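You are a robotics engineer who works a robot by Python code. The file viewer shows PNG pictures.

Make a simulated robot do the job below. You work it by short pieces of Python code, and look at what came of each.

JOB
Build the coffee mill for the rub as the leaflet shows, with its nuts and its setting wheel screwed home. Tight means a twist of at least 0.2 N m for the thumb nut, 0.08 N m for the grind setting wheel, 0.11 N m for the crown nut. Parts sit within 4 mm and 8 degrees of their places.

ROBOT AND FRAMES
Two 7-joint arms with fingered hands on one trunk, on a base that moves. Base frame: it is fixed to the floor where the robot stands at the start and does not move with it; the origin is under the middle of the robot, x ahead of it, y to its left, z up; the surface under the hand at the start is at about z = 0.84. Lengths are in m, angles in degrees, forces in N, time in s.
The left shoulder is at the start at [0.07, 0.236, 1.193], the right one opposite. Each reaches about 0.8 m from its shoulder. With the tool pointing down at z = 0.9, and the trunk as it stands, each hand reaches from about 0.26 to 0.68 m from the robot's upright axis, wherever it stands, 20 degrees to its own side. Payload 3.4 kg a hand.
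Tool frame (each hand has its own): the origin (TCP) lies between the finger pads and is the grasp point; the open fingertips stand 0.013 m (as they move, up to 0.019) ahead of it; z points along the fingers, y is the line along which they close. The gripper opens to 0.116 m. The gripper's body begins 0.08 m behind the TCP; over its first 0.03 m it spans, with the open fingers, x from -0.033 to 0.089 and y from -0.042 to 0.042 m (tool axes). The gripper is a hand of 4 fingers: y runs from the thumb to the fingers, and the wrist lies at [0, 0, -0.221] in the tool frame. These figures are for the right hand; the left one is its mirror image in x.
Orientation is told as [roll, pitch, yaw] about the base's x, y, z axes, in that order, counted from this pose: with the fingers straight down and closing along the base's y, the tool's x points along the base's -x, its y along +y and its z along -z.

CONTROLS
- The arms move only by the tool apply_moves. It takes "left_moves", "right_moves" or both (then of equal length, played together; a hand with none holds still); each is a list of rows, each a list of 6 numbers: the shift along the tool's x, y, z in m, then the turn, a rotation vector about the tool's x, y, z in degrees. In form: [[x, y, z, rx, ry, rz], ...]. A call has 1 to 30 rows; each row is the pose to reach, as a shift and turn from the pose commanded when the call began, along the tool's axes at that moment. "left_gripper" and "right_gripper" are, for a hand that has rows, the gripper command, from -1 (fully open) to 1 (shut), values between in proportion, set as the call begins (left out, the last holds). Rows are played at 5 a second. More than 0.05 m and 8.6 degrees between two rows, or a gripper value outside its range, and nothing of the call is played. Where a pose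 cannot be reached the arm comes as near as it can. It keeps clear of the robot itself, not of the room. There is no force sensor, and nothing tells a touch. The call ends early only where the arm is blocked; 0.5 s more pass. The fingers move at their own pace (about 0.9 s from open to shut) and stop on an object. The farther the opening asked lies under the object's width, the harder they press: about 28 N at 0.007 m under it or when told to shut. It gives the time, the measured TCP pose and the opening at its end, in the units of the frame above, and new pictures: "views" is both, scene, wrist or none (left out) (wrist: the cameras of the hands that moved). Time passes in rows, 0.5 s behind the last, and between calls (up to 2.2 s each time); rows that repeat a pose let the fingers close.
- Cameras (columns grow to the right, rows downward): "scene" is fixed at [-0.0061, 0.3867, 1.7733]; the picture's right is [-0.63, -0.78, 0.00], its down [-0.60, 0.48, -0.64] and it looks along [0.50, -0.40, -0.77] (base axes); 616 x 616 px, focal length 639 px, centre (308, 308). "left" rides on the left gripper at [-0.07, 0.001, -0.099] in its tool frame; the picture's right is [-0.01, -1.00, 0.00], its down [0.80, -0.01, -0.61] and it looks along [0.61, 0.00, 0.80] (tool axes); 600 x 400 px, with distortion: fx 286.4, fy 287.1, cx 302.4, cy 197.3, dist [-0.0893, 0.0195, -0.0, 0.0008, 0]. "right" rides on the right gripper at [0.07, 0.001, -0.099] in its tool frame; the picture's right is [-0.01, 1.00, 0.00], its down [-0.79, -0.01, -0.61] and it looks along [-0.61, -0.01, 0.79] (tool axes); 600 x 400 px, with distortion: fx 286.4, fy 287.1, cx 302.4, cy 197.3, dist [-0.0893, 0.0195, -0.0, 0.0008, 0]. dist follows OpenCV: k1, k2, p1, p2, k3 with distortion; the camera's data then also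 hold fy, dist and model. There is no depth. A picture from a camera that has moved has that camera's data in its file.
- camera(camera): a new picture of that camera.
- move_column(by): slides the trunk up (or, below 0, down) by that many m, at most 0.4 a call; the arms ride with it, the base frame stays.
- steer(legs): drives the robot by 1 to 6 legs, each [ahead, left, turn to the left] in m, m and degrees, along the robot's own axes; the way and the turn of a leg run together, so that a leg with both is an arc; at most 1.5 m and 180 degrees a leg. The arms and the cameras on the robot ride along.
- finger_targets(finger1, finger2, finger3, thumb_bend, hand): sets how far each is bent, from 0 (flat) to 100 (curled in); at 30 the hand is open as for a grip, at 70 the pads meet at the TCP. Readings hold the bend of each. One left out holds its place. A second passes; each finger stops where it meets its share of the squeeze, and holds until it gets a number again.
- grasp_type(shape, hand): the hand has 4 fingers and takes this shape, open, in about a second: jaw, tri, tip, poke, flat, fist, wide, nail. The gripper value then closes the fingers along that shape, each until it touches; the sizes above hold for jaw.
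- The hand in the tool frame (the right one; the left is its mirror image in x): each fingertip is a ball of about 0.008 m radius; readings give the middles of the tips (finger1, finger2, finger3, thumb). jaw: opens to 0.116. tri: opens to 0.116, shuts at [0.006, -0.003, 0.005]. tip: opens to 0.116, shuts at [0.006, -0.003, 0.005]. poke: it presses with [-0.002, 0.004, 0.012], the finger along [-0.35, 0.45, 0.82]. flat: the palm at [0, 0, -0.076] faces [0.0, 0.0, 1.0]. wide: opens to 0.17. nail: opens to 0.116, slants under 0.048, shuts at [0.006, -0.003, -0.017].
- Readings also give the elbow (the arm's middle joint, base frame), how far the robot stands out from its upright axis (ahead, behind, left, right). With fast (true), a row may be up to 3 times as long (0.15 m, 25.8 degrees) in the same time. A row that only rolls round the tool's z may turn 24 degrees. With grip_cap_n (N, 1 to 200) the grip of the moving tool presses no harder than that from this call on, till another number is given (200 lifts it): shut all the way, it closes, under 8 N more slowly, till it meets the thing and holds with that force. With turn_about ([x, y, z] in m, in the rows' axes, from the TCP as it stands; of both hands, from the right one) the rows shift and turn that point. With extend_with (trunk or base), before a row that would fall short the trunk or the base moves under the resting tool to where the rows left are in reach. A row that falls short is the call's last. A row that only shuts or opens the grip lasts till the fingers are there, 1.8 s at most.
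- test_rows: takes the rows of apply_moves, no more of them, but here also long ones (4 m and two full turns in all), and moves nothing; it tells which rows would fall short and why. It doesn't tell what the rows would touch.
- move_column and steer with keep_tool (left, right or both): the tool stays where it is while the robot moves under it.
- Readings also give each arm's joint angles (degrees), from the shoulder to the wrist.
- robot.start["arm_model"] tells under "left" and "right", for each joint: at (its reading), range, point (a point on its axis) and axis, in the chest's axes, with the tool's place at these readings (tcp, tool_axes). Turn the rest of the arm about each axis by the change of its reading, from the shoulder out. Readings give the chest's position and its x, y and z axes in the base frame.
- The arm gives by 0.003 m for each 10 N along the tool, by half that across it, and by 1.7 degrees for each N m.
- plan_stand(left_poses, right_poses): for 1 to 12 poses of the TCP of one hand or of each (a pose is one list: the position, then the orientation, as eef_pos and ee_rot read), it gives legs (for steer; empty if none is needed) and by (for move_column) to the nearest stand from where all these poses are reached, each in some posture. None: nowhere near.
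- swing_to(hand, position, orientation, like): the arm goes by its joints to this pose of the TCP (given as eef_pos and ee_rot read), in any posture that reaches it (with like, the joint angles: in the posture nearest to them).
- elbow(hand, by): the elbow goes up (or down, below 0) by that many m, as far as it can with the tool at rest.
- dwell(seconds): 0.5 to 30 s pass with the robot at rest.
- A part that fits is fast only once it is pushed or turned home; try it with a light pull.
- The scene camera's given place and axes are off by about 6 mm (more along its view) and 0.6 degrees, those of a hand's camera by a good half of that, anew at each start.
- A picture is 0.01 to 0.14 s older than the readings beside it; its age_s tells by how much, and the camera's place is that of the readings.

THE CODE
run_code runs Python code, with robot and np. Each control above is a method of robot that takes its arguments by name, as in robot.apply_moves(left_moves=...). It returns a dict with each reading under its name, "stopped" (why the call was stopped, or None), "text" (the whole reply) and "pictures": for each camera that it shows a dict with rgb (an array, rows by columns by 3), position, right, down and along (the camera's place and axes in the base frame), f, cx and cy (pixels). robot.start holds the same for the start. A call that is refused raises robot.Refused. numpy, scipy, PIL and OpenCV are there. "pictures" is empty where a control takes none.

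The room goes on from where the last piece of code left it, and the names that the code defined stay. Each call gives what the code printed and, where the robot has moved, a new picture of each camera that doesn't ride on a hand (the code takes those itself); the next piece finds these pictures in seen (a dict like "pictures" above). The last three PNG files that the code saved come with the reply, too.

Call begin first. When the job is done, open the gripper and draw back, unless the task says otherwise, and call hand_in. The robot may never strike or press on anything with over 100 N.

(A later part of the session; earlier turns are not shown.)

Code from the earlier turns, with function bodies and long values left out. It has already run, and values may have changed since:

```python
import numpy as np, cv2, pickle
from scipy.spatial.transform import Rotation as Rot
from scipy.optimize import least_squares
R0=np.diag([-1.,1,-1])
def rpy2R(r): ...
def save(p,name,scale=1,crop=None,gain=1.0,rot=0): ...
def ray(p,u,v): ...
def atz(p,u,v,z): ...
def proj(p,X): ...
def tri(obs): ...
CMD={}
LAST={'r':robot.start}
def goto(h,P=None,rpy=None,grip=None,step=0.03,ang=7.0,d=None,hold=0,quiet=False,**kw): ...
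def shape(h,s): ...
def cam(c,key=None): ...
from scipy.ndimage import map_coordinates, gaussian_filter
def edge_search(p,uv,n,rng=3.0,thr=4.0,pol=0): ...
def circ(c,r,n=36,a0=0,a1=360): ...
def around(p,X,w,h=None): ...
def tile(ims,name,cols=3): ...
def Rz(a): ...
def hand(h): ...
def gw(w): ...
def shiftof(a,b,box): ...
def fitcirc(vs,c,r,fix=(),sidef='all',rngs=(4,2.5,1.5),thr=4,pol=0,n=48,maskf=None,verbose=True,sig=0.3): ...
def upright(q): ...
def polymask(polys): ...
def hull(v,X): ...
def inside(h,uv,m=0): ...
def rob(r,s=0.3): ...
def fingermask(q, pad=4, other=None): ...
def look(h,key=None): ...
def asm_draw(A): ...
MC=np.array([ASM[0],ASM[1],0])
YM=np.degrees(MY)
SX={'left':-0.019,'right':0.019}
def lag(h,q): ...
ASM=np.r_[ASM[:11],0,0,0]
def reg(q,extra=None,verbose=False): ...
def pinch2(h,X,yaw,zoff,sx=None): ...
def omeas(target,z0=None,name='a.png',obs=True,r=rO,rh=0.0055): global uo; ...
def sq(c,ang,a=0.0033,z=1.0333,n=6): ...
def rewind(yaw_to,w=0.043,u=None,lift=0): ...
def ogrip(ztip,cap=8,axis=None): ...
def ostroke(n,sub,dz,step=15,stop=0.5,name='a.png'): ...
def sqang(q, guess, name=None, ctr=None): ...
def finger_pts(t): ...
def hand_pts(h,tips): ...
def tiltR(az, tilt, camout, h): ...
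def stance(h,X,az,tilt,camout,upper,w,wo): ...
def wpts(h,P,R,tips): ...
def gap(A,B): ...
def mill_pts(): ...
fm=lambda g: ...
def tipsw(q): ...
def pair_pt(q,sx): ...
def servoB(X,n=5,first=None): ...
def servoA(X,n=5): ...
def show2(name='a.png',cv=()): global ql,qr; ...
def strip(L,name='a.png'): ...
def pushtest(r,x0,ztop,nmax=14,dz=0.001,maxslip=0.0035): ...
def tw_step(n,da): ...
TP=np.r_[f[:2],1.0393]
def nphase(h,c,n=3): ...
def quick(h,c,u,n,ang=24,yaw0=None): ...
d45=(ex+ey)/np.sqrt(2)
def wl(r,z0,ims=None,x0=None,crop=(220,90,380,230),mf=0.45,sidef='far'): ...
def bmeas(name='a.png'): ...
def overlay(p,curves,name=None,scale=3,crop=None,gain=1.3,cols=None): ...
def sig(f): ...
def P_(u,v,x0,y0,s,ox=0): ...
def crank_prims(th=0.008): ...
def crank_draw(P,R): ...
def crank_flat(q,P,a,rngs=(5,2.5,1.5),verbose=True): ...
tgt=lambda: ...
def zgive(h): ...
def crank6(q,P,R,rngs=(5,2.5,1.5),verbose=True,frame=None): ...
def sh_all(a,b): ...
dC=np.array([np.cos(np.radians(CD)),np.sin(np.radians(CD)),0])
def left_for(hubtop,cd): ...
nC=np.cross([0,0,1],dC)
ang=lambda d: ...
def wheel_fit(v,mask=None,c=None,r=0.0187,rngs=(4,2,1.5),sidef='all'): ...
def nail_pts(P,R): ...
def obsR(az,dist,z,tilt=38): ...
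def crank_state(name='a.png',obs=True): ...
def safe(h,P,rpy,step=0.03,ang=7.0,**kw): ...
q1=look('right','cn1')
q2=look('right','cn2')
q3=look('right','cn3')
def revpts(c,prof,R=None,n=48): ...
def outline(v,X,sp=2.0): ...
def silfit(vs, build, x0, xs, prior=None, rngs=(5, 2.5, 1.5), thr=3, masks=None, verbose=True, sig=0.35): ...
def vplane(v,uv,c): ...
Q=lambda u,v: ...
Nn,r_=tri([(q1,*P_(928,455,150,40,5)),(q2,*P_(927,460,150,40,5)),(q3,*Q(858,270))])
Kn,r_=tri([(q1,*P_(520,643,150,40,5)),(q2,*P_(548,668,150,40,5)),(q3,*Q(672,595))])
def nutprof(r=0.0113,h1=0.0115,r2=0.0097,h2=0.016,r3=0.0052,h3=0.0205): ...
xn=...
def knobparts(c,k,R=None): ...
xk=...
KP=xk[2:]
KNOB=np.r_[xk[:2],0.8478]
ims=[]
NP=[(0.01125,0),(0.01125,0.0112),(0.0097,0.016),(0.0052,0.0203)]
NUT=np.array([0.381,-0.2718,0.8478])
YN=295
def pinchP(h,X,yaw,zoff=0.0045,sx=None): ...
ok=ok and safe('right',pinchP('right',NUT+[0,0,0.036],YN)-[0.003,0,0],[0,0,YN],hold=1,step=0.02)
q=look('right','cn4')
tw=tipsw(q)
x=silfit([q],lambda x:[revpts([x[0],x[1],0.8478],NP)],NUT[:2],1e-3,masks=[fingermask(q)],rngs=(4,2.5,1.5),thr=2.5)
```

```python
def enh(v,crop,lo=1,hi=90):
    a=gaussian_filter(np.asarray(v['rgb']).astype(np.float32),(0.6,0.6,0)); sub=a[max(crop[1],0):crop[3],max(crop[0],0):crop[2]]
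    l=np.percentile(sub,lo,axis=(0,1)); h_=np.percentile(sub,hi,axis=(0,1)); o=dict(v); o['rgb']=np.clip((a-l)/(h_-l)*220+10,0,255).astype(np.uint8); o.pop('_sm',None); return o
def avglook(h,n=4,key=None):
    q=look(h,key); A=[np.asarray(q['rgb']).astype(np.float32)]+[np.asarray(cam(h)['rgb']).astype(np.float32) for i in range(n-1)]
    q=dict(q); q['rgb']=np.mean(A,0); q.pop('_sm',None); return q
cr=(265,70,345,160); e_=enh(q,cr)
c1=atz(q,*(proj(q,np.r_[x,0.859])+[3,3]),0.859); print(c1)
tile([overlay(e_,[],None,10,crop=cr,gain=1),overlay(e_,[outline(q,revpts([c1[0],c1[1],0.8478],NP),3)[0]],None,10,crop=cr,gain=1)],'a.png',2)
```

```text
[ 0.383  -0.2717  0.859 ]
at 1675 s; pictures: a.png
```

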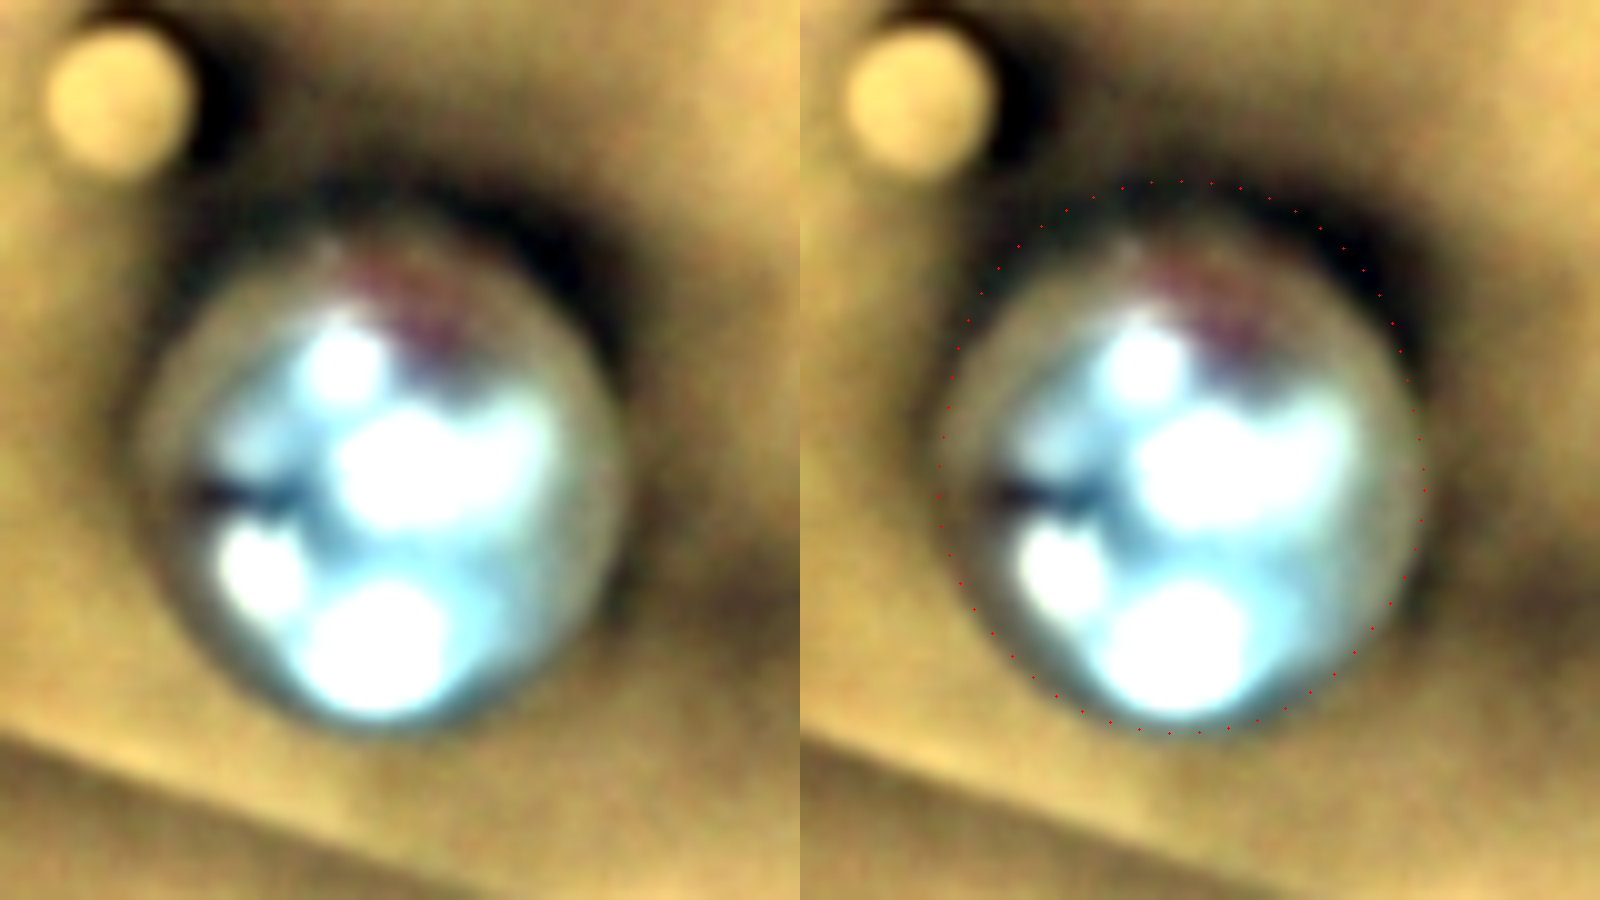

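```python
NUT=np.array([0.383,-0.272,0.8478])
def pp(q,sx=None,zo=0.0047):
    tp,tR=q['T']; return tp+tR@np.array([SX[q['h']] if sx is None else sx,0,zo])
peg=fitcirc([q],atz(q,*P_(120,102,265,70,10),0.853),0.003,fix='z',rngs=(2,1.5)); dpeg=NUT[:2]-peg[:2]
e=np.r_[NUT[:2],0.8478+0.0105]-pp(q); print(e)
goto('right',d=e,step=0.01,hold=1)
def nutlook(name='a.png'):
    global peg,NUT
    q=look('right','cn5'); f=fitcirc([q],peg[:3],peg[3],fix='zr',rngs=(5,2.5,1.5),verbose=False); NUT=np.r_[f[:2]+dpeg,0.8478]
    e=np.r_[NUT[:2],0.8478]-pp(q); tR=q['T'][1]; print('peg off',np.round((f-peg)[:2]*1000,1),'err tool x,y mm',np.round((tR.T@np.r_[e[:2],0])[:2]*1000,1),'tip height',round(-e[2]*1000,1),'give',round(zgive('right'),1))
    cr=(215,70,385,215); overlay(enh(q,cr,1,97),[outline(q,revpts(NUT,NP),3)[0],circ(f[:3],f[3],16)[0],tipsw(q)],name,7,crop=cr,gain=1)
    return q,e
q,e=nutlook()
```

```text
circ [ 0.3656 -0.2617  0.853   0.0031] n 36 med 0.1
[ 0.0018 -0.0009 -0.0263]
right t 1676.3 pos [ 0.3908 -0.289   0.8632] rot [0.4, 0.1, -64.8] dp_mm [2.9 0.9 1.2] drot [ 0.3 -0.3  0.2] w 0.038 q [71.4, 71.0, -94.9, 116.3, -106.0, 72.4, -157.1]
peg off [-1.3 -0. ] err tool x,y mm [ 0.1 -0.5] tip height 10.6 give 1.2
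at 1676 s; pictures: scene, a.png
```

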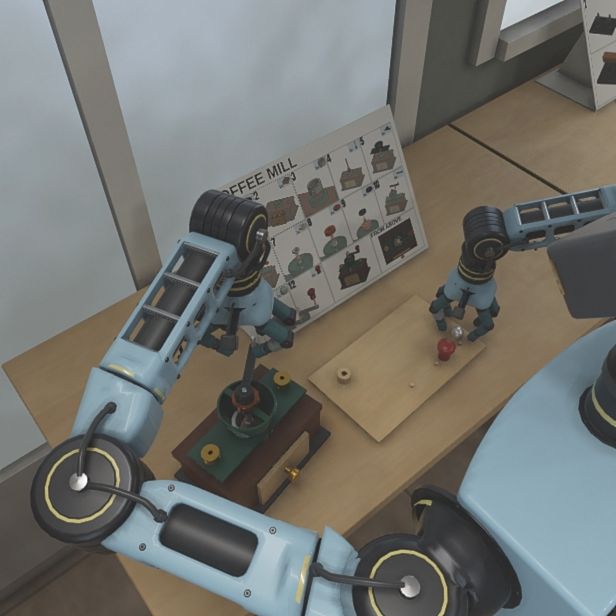

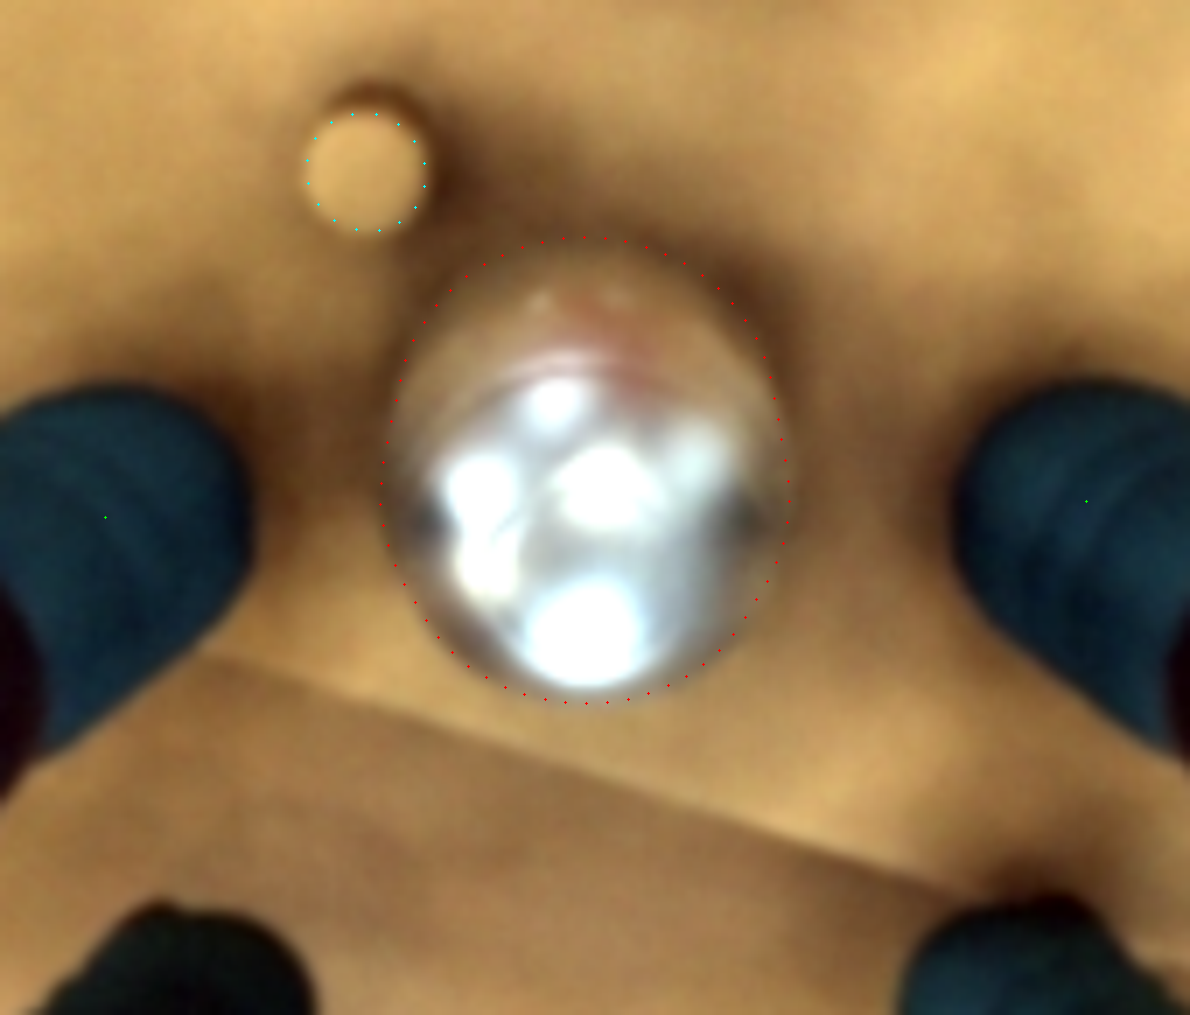

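```python
tR=q['T'][1]
goto('right',d=tR@[0,-0.0006,0]+[0,0,-0.0023],hold=2,quiet=True)
q,e=nutlook('b.png')
if 7.5<-e[2]*1000<9.6:
    goto('right',grip=1,hold=7,grip_cap_n=16); hand('right'); qa=look('right','cn6')
    goto('right',d=[0,0,0.012],step=0.003,hold=1); hand('right'); qb=look('right','cn7')
    cr=(215,70,385,215); tile([overlay(v,[],None,5,crop=cr,gain=1.6) for v in (qa,qb)],'a.png',2)
```

```text
peg off [-1.3 -0.1] err tool x,y mm [-0.1 -0.6] tip height 10.4 give 3.3
at 1677 s; pictures: scene, b.png
```

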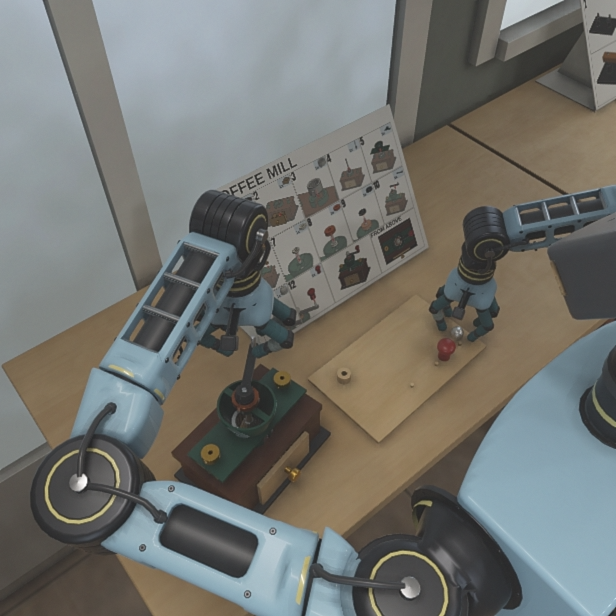

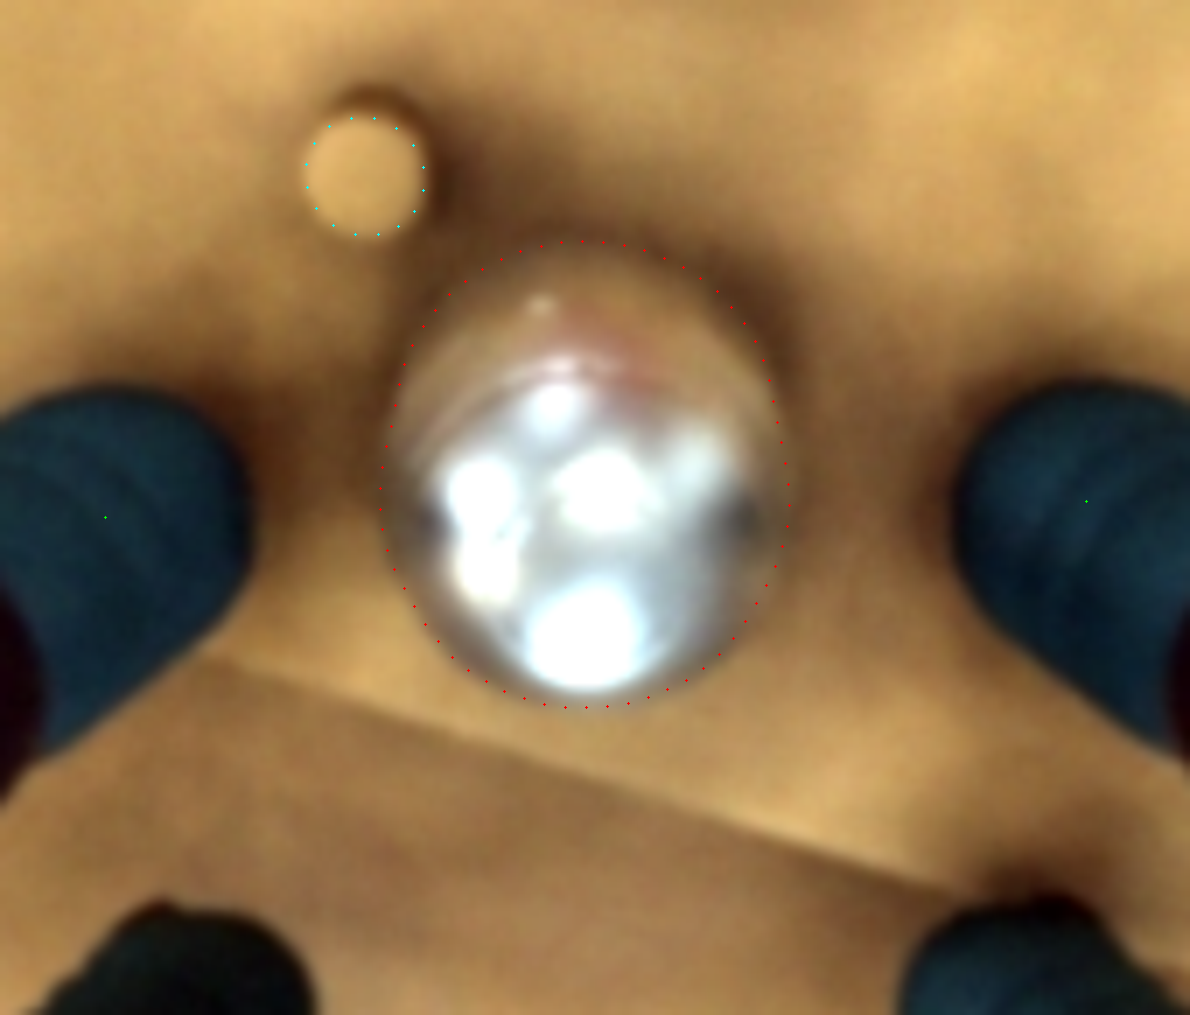

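```python
goto('right',d=[0,0,0.001],hold=0,quiet=True)
goto('right',grip=1,hold=7,grip_cap_n=16); hand('right'); qa=look('right','cn6')
goto('right',d=[0,0,0.010],step=0.002,hold=1); hand('right'); qb=look('right','cn7')
cr=(215,70,385,215); tile([overlay(v,[],None,5,crop=cr,gain=1.6) for v in (qa,qb)],'a.png',2)
```

```text
right t 1679.8 pos [ 0.3913 -0.2908  0.8622] rot [0.4, 0.3, -64.9] dp_mm [ 4.  -0.7  1.5] drot [ 0.4 -0.2  0.1] w 0.0118 q [71.3, 71.0, -94.9, 116.2, -106.1, 72.2, -157.2]
  right w 0.0118 bend [64.0, 71.0, 72.0, 64.0] tips mm [[18.4, 16.5, 4.5], [-18.8, 7.3, 4.2], [-18.6, -3.4, 4.2], [19.0, -15.6, 3.8]]
right t 1681.4 pos [ 0.3908 -0.2898  0.8696] rot [0.4, 0.3, -64.9] dp_mm [ 3.5  0.3 -1.1] drot [ 0.4 -0.2  0.1] w 0.0114 q [72.1, 71.7, -94.2, 117.2, -105.3, 73.4, -157.2]
  right w 0.0114 bend [64.0, 70.0, 72.0, 64.0] tips mm [[18.4, 16.5, 4.5], [-18.8, 7.3, 4.2], [-18.6, -3.4, 4.2], [19.0, -15.6, 3.8]]
at 1681 s; pictures: scene, a.png
```

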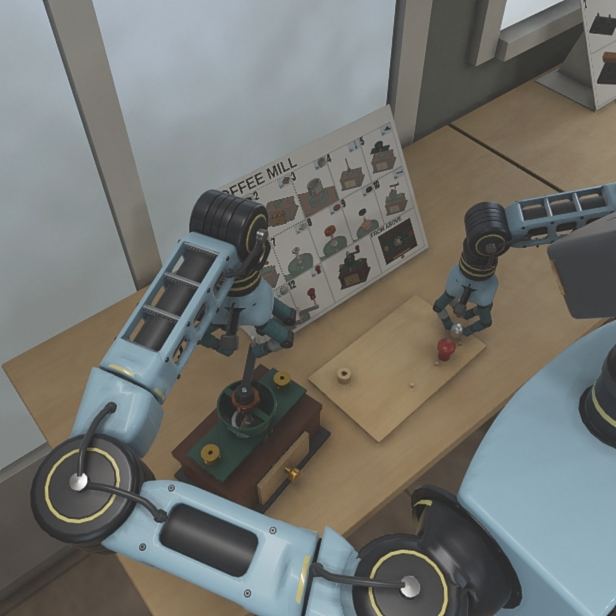

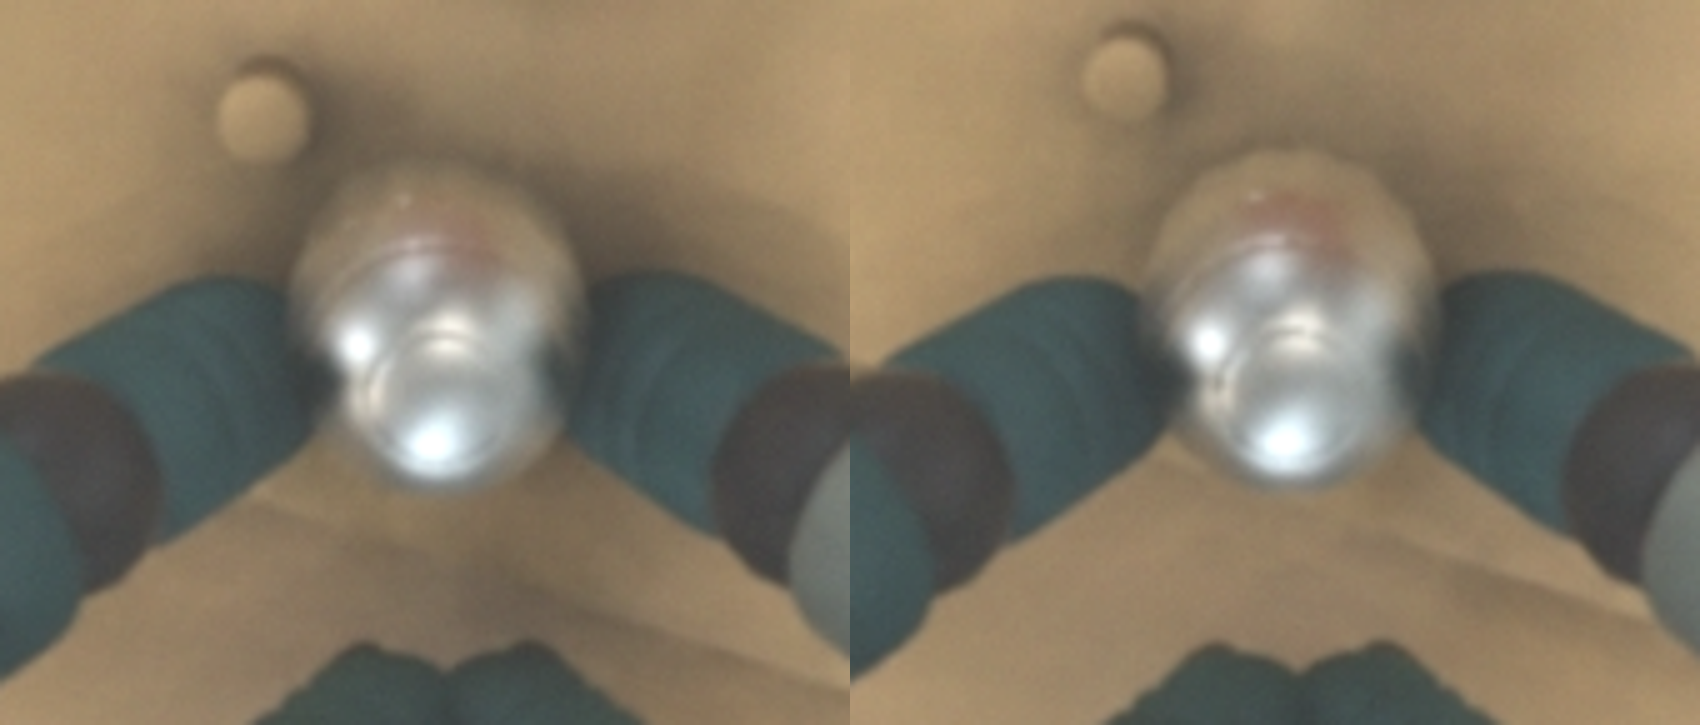

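```python
ok=safe('left',[0.47,0.20,1.10],[0,0,110],quiet=True)
ok=ok and safe('left',np.r_[(MC+0.14*d45)[:2],1.10],[0,0,YM+45],quiet=True)
shape('left','wide')
OBS_S=(MC+0.10*d45+[0,0,1.035],[0,35,YM+45])
ok=ok and safe('left',MC+0.11*d45+[0,0,1.05],[0,35,YM+45],quiet=True)
ok=ok and safe('left',MC+0.085*d45+[0,0,1.035],[0,38,YM+45],hold=1,step=0.015)
qc=look('right','cn8'); print(shiftof(qb,qc,(280,112,325,162))); hand('right')
o=look('left','cn8l'); save(o,'a.png',3,gain=1.3); print(o['position'])
```

```text
left t 1688.1 pos [0.4774 0.2243 1.0364] rot [-0.2, 37.4, 57.5] dp_mm [ 6.5 -1.8  1.4] drot [ 0.4 -0.5  0.1] w 0.1678 q [76.1, 50.5, -69.8, 75.6, -63.4, 100.9, -3.6]
[-0.022 -0.05   0.999]
  right w 0.0114 bend [64.0, 70.0, 72.0, 64.0] tips mm [[18.4, 16.5, 4.5], [-18.8, 7.3, 4.2], [-18.6, -3.4, 4.2], [19.0, -15.6, 3.8]]
[0.5393 0.3214 1.0718]
at 1688 s; pictures: scene, a.png
```

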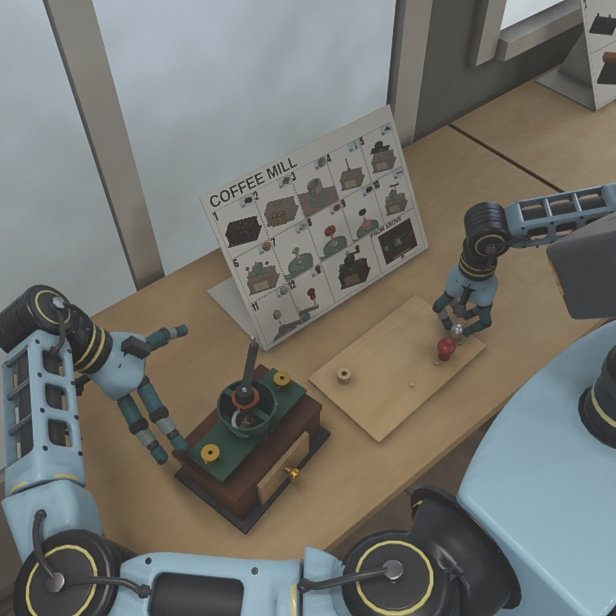

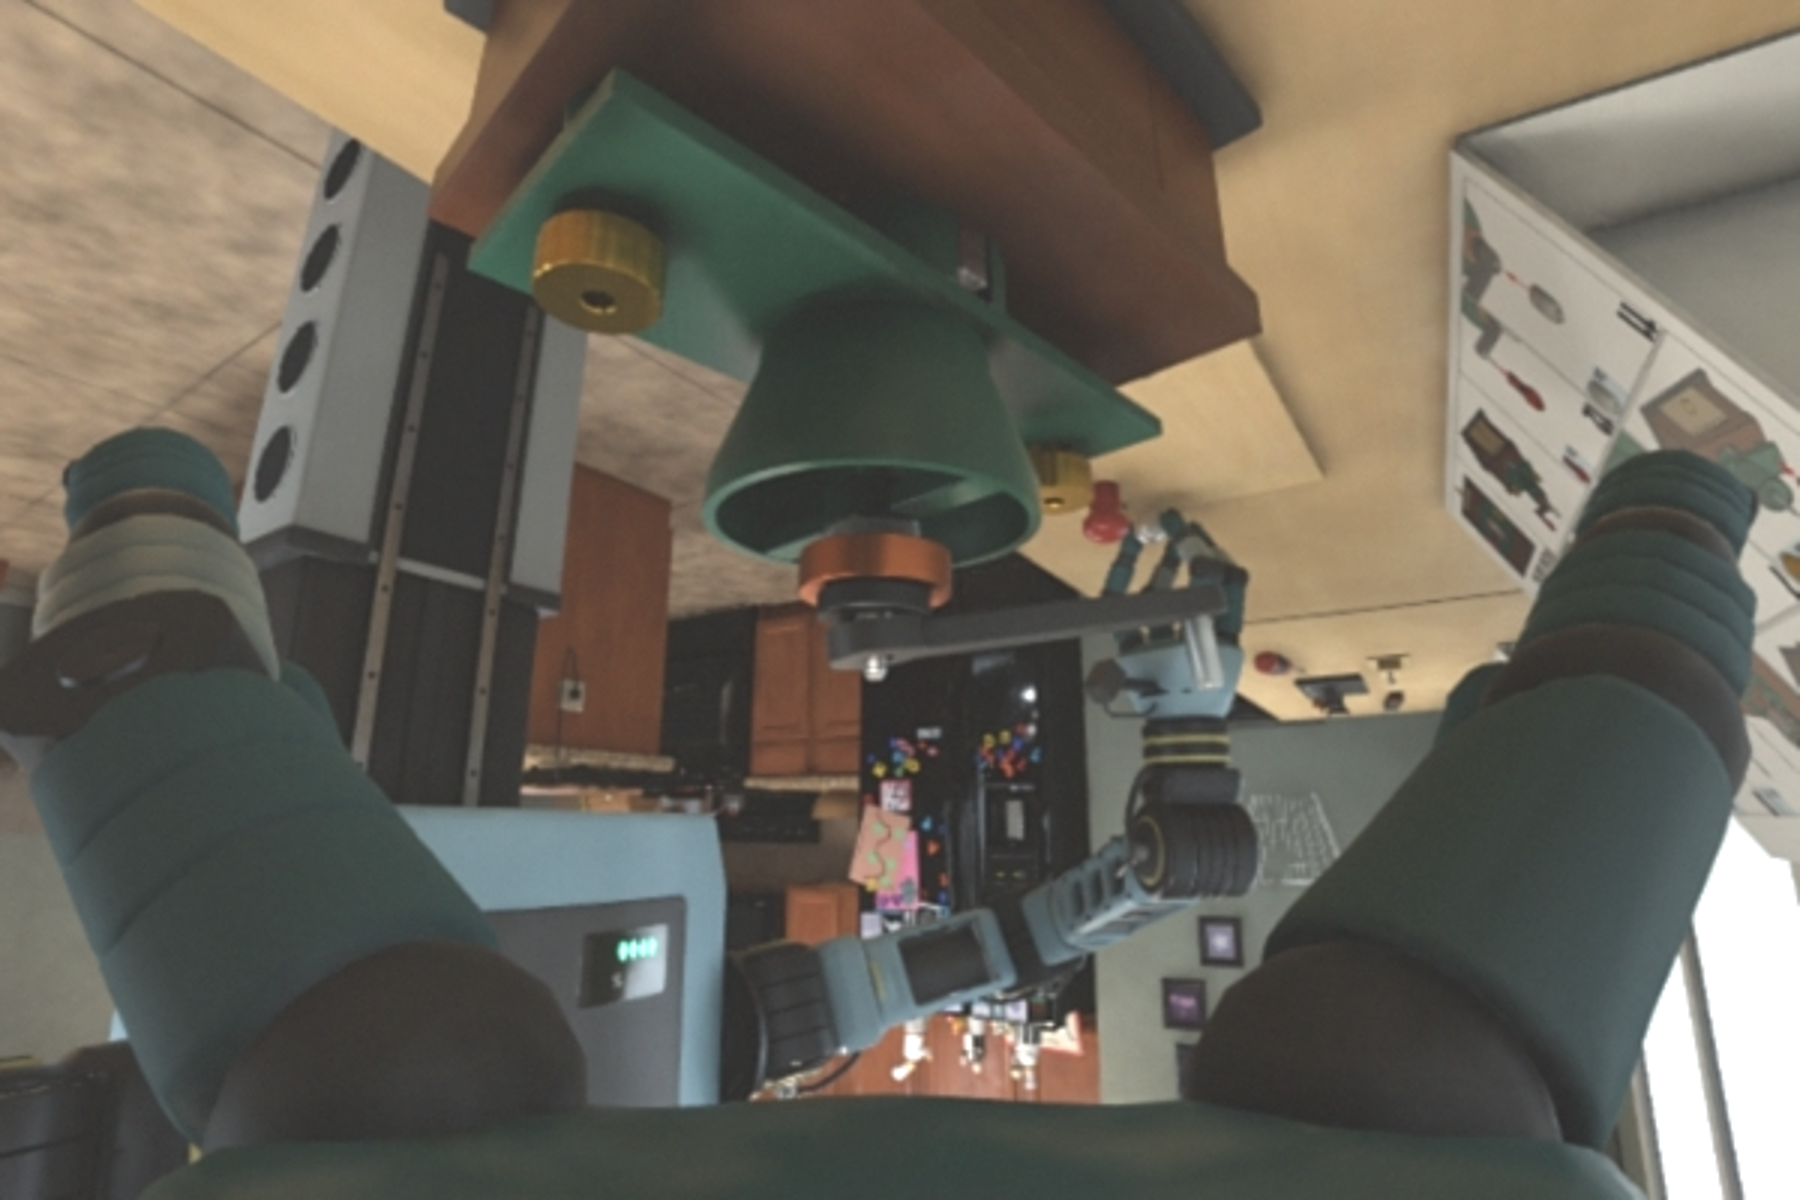

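```python
print(qa['T'][0])
u=upright(qc); ZB=0.8478-qa['T'][0][2]-0.0003
fmk=fingermask(qc,pad=0)
un=silfit([u],lambda x:[revpts([x[0],x[1],ZB],NP)],[-0.019,-0.0003],1e-3,rngs=(3,2,1.5),thr=2)
UN=np.r_[un,ZB]; cr=(255,85,350,180)
overlay(enh(u,cr,1,95),[outline(u,revpts(UN,NP),3)[0],circ(UN+[0,0,0.0112],0.01125)[0],circ(UN+[0,0,0.0203],0.0052,20)[0]],'a.png',10,crop=cr,gain=1)
def rightP(bottom,yaw): return np.array(bottom)-Rz(np.radians(yaw))@UN
Lp=wpts('left',*o['T'],LAST['r']['left_fingertips'])
for yaw in (200,180,150,120,90,70):
    print(yaw,[ (round(g[0],3),g[1],g[2]) for g in [gap(wpts('right',rightP([TP[0],TP[1],z],yaw),rpy2R([0,0,yaw]),t),Lp) for z,t in ((1.033,LAST['r']['right_fingertips']),(1.06,LAST['r']['right_fingertips']),(1.033,[[0.019,0.028,0.005],[-0.019,0.028,0.005],[-0.019,-0.028,0.005],[0.019,-0.028,0.005]]))]])
```

```text
[ 0.3914 -0.2903  0.8617]
  sil [-0.0209  0.001 ] n 63 med 0.28
200 [(np.float64(0.051), np.str_('cam'), np.str_('palm')), (np.float64(0.058), np.str_('f3'), np.str_('f1')), (np.float64(0.049), np.str_('f3'), np.str_('f1'))]
180 [(np.float64(0.05), np.str_('f3'), np.str_('f1')), (np.float64(0.051), np.str_('f3'), np.str_('f1')), (np.float64(0.043), np.str_('f3'), np.str_('f1'))]
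150 [(np.float64(0.045), np.str_('f2'), np.str_('f1')), (np.float64(0.049), np.str_('f2'), np.str_('f1')), (np.float64(0.031), np.str_('f2'), np.str_('f1'))]
120 [(np.float64(0.042), np.str_('f2'), np.str_('f1')), (np.float64(0.041), np.str_('f2'), np.str_('f1')), (np.float64(0.033), np.str_('f2'), np.str_('f1'))]
90 [(np.float64(0.048), np.str_('palm'), np.str_('palm')), (np.float64(0.048), np.str_('f2'), np.str_('f2')), (np.float64(0.037), np.str_('f2'), np.str_('f2'))]
70 [(np.float64(0.045), np.str_('f1'), np.str_('f1')), (np.float64(0.046), np.str_('f2'), np.str_('f2')), (np.float64(0.036), np.str_('f2'), np.str_('f2'))]
at 1688 s; pictures: a.png
```

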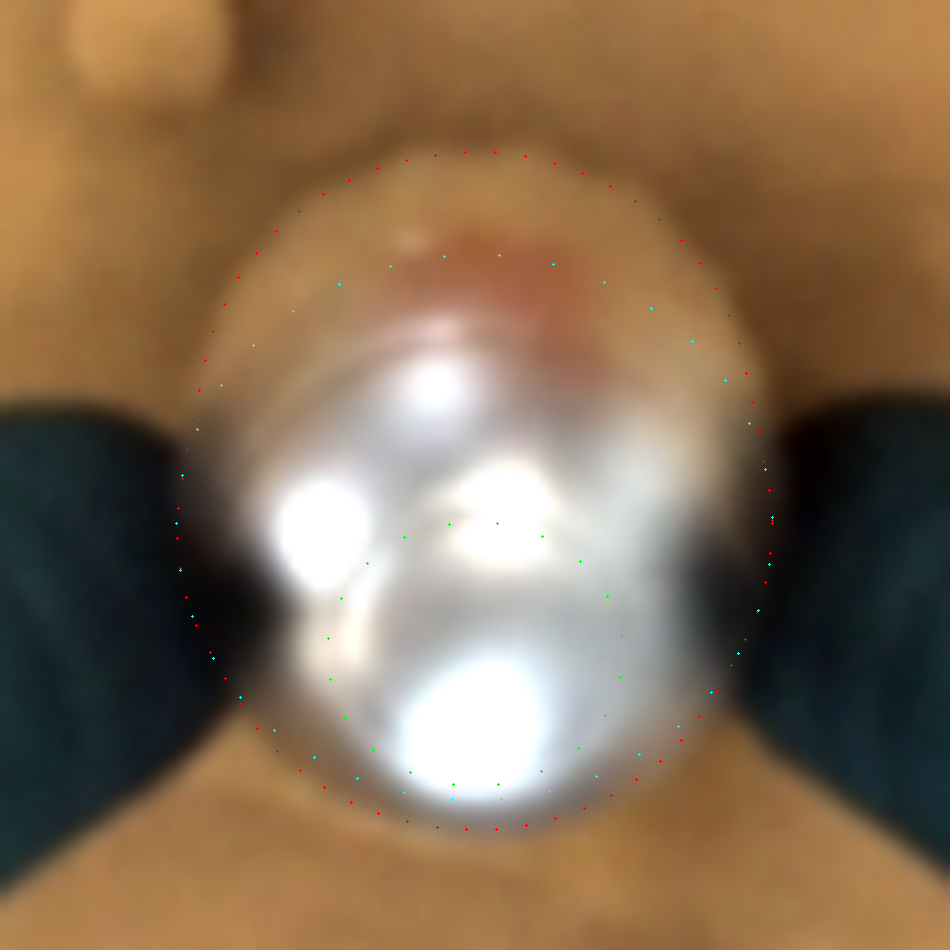

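```python
YI=190
ok=safe('right',CMD['right'][0]+[0,0,0.07],CMD['right'][1],step=0.012,quiet=True)
ok=ok and safe('right',[0.39,-0.20,1.08],[0,0,240],step=0.02,ang=6,quiet=True)
ok=ok and safe('right',[0.40,0.02,1.085],[0,0,YI],step=0.02,ang=6,quiet=True); hand('right')
ok=ok and safe('right',rightP([TP[0],TP[1],1.068],YI),[0,0,YI],step=0.015,quiet=True)
ok=ok and safe('right',rightP([TP[0]-0.002,TP[1],1.052],YI),[0,0,YI],step=0.008,hold=2)
q=look('right','cn9'); o=look('left','cn9l'); hand('right')
NM=polymask([[(262,90),(342,90),(342,180),(262,180)]])
v=reg(q,extra=NM,verbose=True); ov=reg(o,verbose=True)
tp,tR=v['T']; nb=tp+tR@R0@UN; print('nut bottom',nb,wheel_fit(v,NM|fingermask(q)))
overlay(v,[asm_draw(ASM),outline(v,revpts(nb,NP),3)[0],circ([TP[0],TP[1],1.0185],0.0187)[0]],'a.png',4,crop=(130,0,470,280),gain=1.5)
overlay(ov,[outline(ov,revpts(nb,NP),2)[0],circ(TP,0.003,12)[0],circ([TP[0],TP[1],1.0185],0.0187)[0]],None,10,crop=around(ov,TP+[0,0,0.005],60,50),gain=1.5).rotate(180).save('b.png')
```

```text
right w 0.0111 bend [64.0, 71.0, 72.0, 64.0] tips mm [[18.4, 16.5, 4.5], [-18.8, 7.3, 4.2], [-18.6, -3.4, 4.2], [18.9, -15.7, 4.2]]
right t 1700.2 pos [0.4066 0.1524 1.0668] rot [-0.1, 0.2, -170.1] dp_mm [3.5 1.2 0.6] drot [ 0.1 -0.2 -0.1] w 0.0099 q [98.4, -13.8, -86.5, 65.6, -83.6, 94.4, -19.9]
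  right w 0.0099 bend [64.0, 71.0, 71.0, 65.0] tips mm [[18.4, 16.5, 4.5], [-18.8, 7.3, 4.2], [-19.4, -5.5, 3.6], [18.9, -15.7, 4.2]]
  reg right [ 0.56  1.03 -0.72] [ 0.01 -0.01 -0.  ] (86, np.float64(0.15))
  reg left [-0.82 -0.6  -0.18] [0.   0.05 0.04] (134, np.float64(0.25))
nut bottom [0.4274 0.1562 1.052 ] (array([0.4282, 0.1534]), np.int64(6), np.float64(0.09028515259715594))
at 1700 s; pictures: scene, a.png, b.png
```

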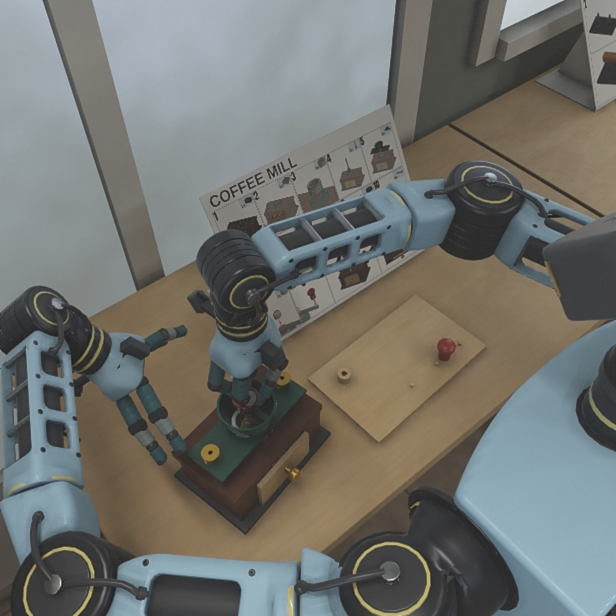

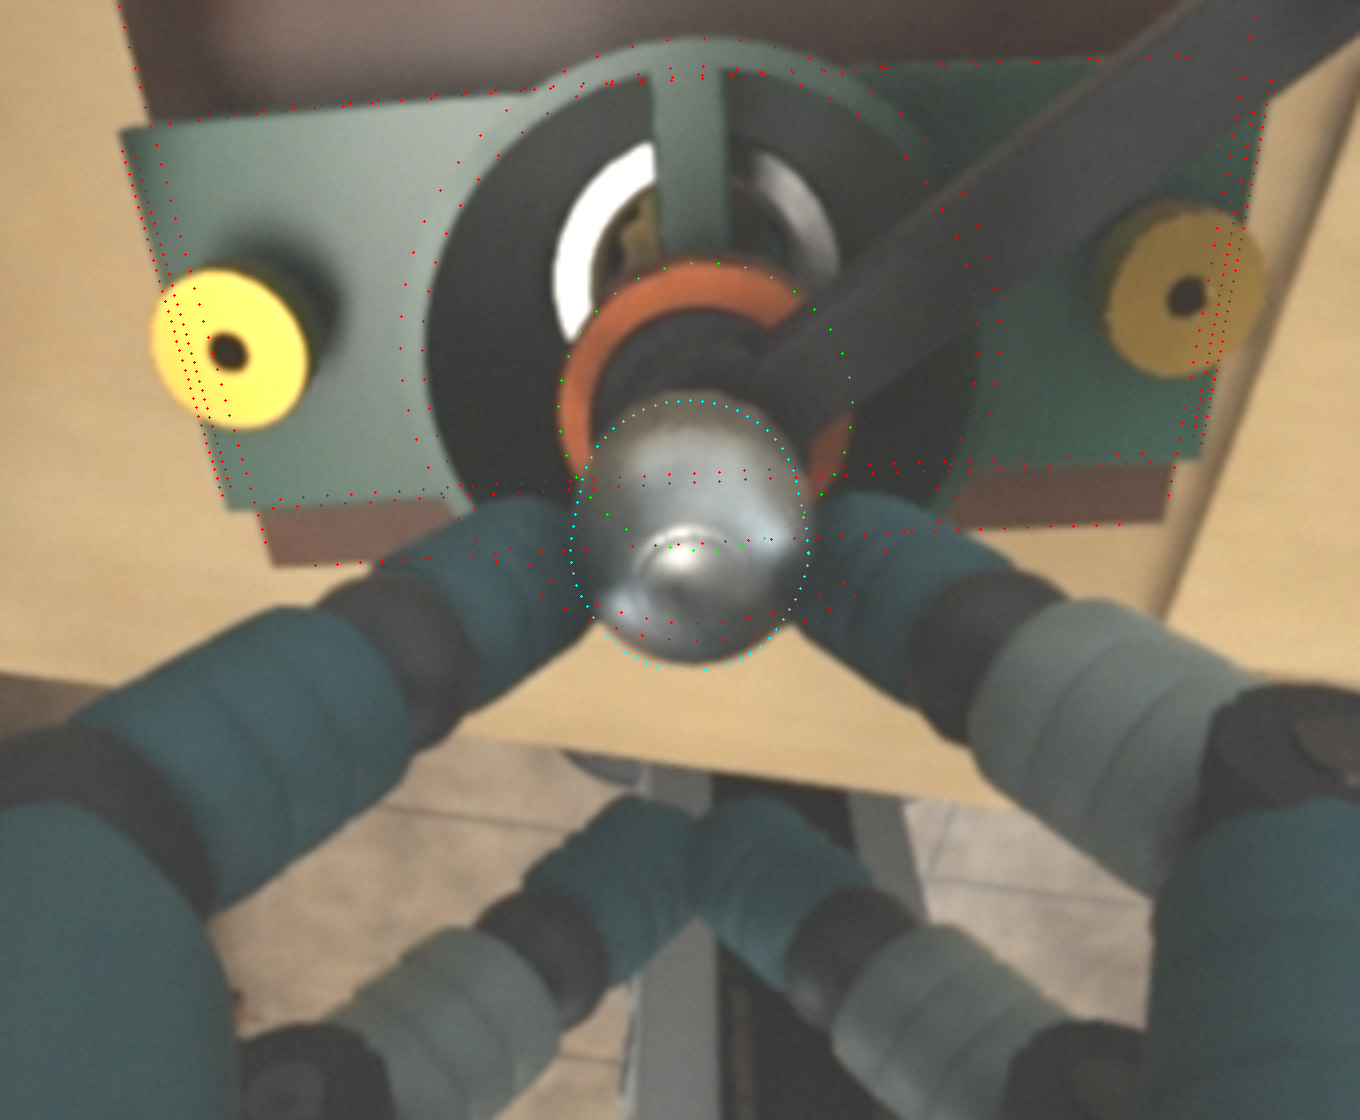

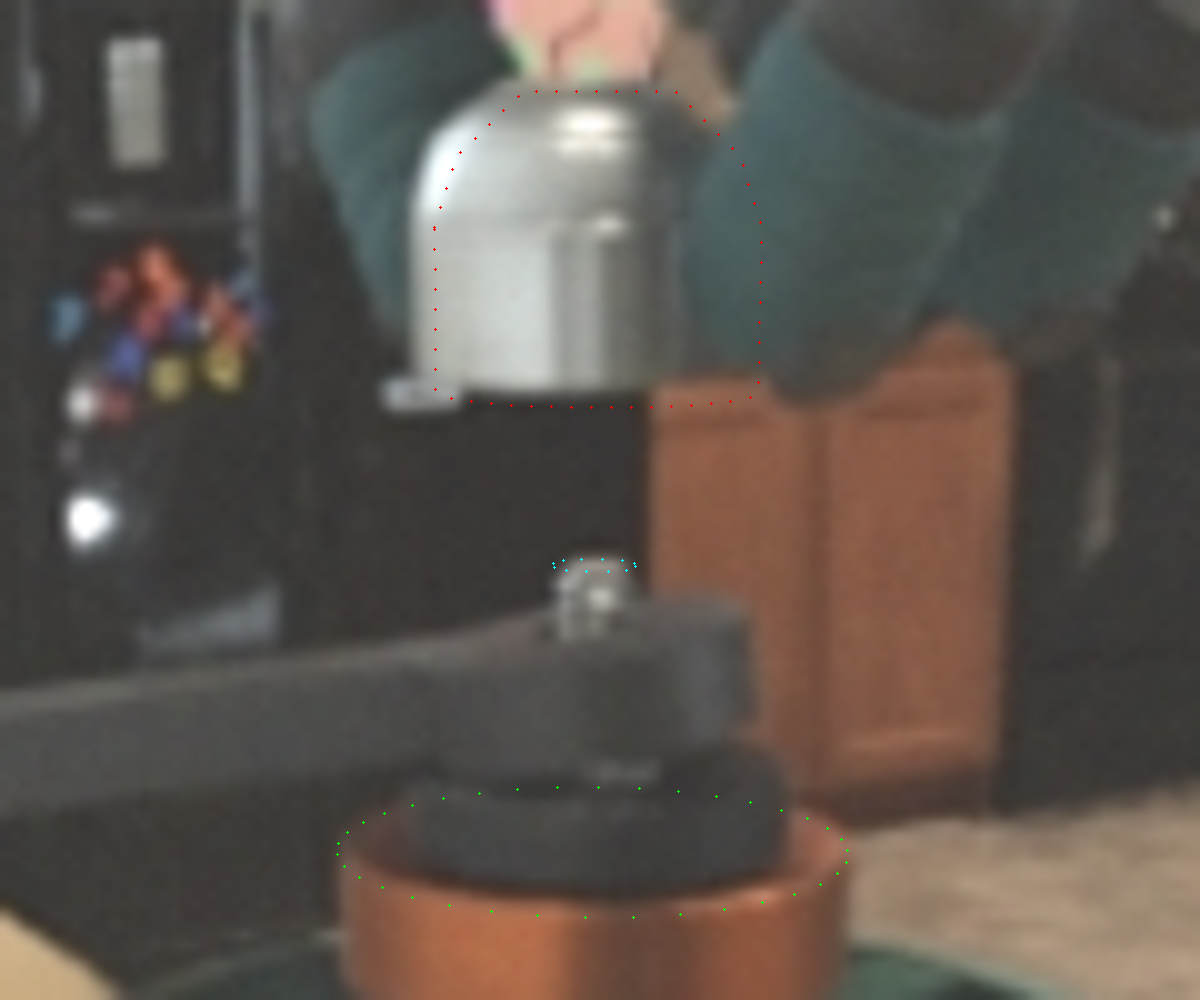

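```python
print(shiftof(qb,q,(280,112,325,162)))
def nut_both(x0,name='a.png',tilt=False):
    q=look('right','cnr'); o=look('left','cnl')
    CM=np.zeros((400,600),bool)
    for v_ in (q,): 
        hh=hull(v_,np.vstack([TP+[0,0,-0.009-0.012*t]+0.1*t*dC+s*0.009*nC+[0,0,dz] for t in(0,1) for s in(-1,1) for dz in(-0.008,0.008)])); CM=polymask([hh[:,0].astype(int)])
    v=reg(q,extra=NM|CM); ov=reg(o)
    tp,tR=v['T']; tw=tipsw(v)
    # mask: near finger in the side view
    m=np.zeros((400,600),np.uint8)
    for t in tw[[0,3]]:
        if np.linalg.norm(t-ov['position'])<np.linalg.norm(x0+[0,0,0.01]-ov['position'])+0.002:
            c=proj(ov,t); out=np.r_[(t-x0)[:2],0]; out/=np.linalg.norm(out); c2=proj(ov,t+0.02*out+[0,0,0.03])
            cv2.line(m,tuple(int(a) for a in c),tuple(int(a) for a in c2),1,int(2*0.0098*286/np.linalg.norm(t-ov['position'])))
    x=silfit([v,ov],lambda x:[revpts(x[:3],NP,Rot.from_rotvec([x[3],x[4],0]).as_matrix())],np.r_[x0,0,0],[1e-3]*3+[1e-2]*2,prior=[.003]*3+[0.03 if tilt else 1e-4]*2,masks=[fingermask(q,pad=-2),m>0],rngs=(4,2.5,1.5),thr=2.5,verbose=False)
    Rn=Rot.from_rotvec([x[3],x[4],0]).as_matrix(); U=(tR@R0).T@(x[:3]-tp)
    print(' nut bottom',x[:3],'tilt',np.round(np.degrees(x[3:]),1),'U',U,'give',round(zgive('right'),1),'lag',np.round(lag('right',q),2))
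    tile([overlay(v,[outline(v,revpts(x[:3],NP,Rn),3)[0],circ([TP[0],TP[1],1.0185],0.0187)[0]],None,7,crop=(240,55,365,185),gain=1.5),
          overlay(ov,[outline(ov,revpts(x[:3],NP,Rn),2)[0],circ(TP,0.003,12)[0],circ([TP[0],TP[1],1.0185],0.0187,24)[0]],None,10,crop=around(ov,TP+[0,0,0.004],46,45),gain=1.5).rotate(180)],name,2)
    return x,U,v,ov
x,U,v,ov=nut_both(nb+[0.001,-0.001,0.001],tilt=True)
print('wheel r',wheel_fit(v,None),'fitcirc',fitcirc([v,ov],[TP[0],TP[1],1.0185],0.0187,fix='zr',rngs=(2,1.5),thr=6))
```

```text
None
 nut bottom [0.4287 0.1561 1.0533] tilt [-0.3  0.5] U [-0.0222  0.0013 -0.013 ] give 0.6 lag [ 0.09 -0.2  -0.11]
  circ [0.4258 0.1538 1.0185 0.0187] n 50 med 0.58
wheel r (array([0.4259, 0.1539]), np.int64(25), np.float64(0.1563620524904919)) fitcirc [0.4258 0.1538 1.0185 0.0187]
at 1700 s; pictures: a.png
```

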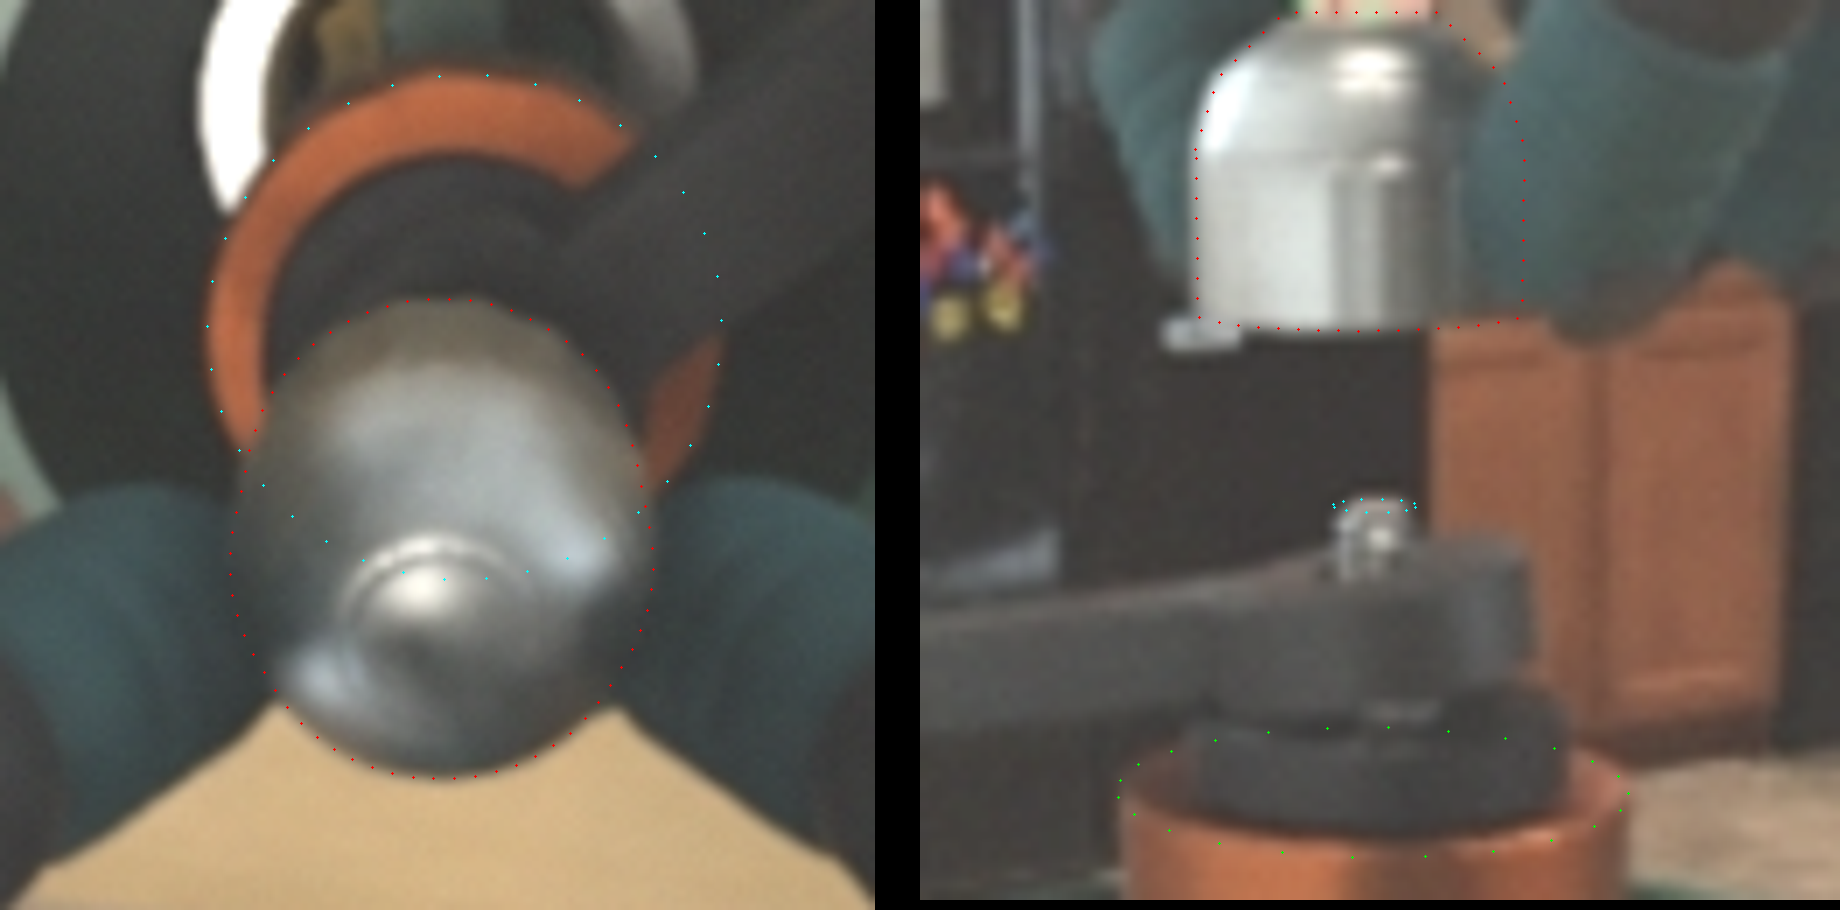

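```python
UN=U.copy()
goto('right',d=np.r_[TP[:2]-x[:2],1.0428-x[2]],step=0.004,hold=2,quiet=True)
x,U,v,ov=nut_both(np.r_[TP[:2],1.0428]); print('err',np.round((TP-x[:3])*1000,1),wheel_fit(v,None))
```

```text
nut bottom [0.4261 0.1533 1.0437] tilt [0. 0.] U [-0.0223  0.0012 -0.0129] give 0.1 lag [ 0.1  -0.24 -0.14]
err [-0.2  0.6 -4.4] (array([0.4257, 0.1539]), np.int64(23), np.float64(0.07121963355481954))
at 1701 s; pictures: scene, a.png
```

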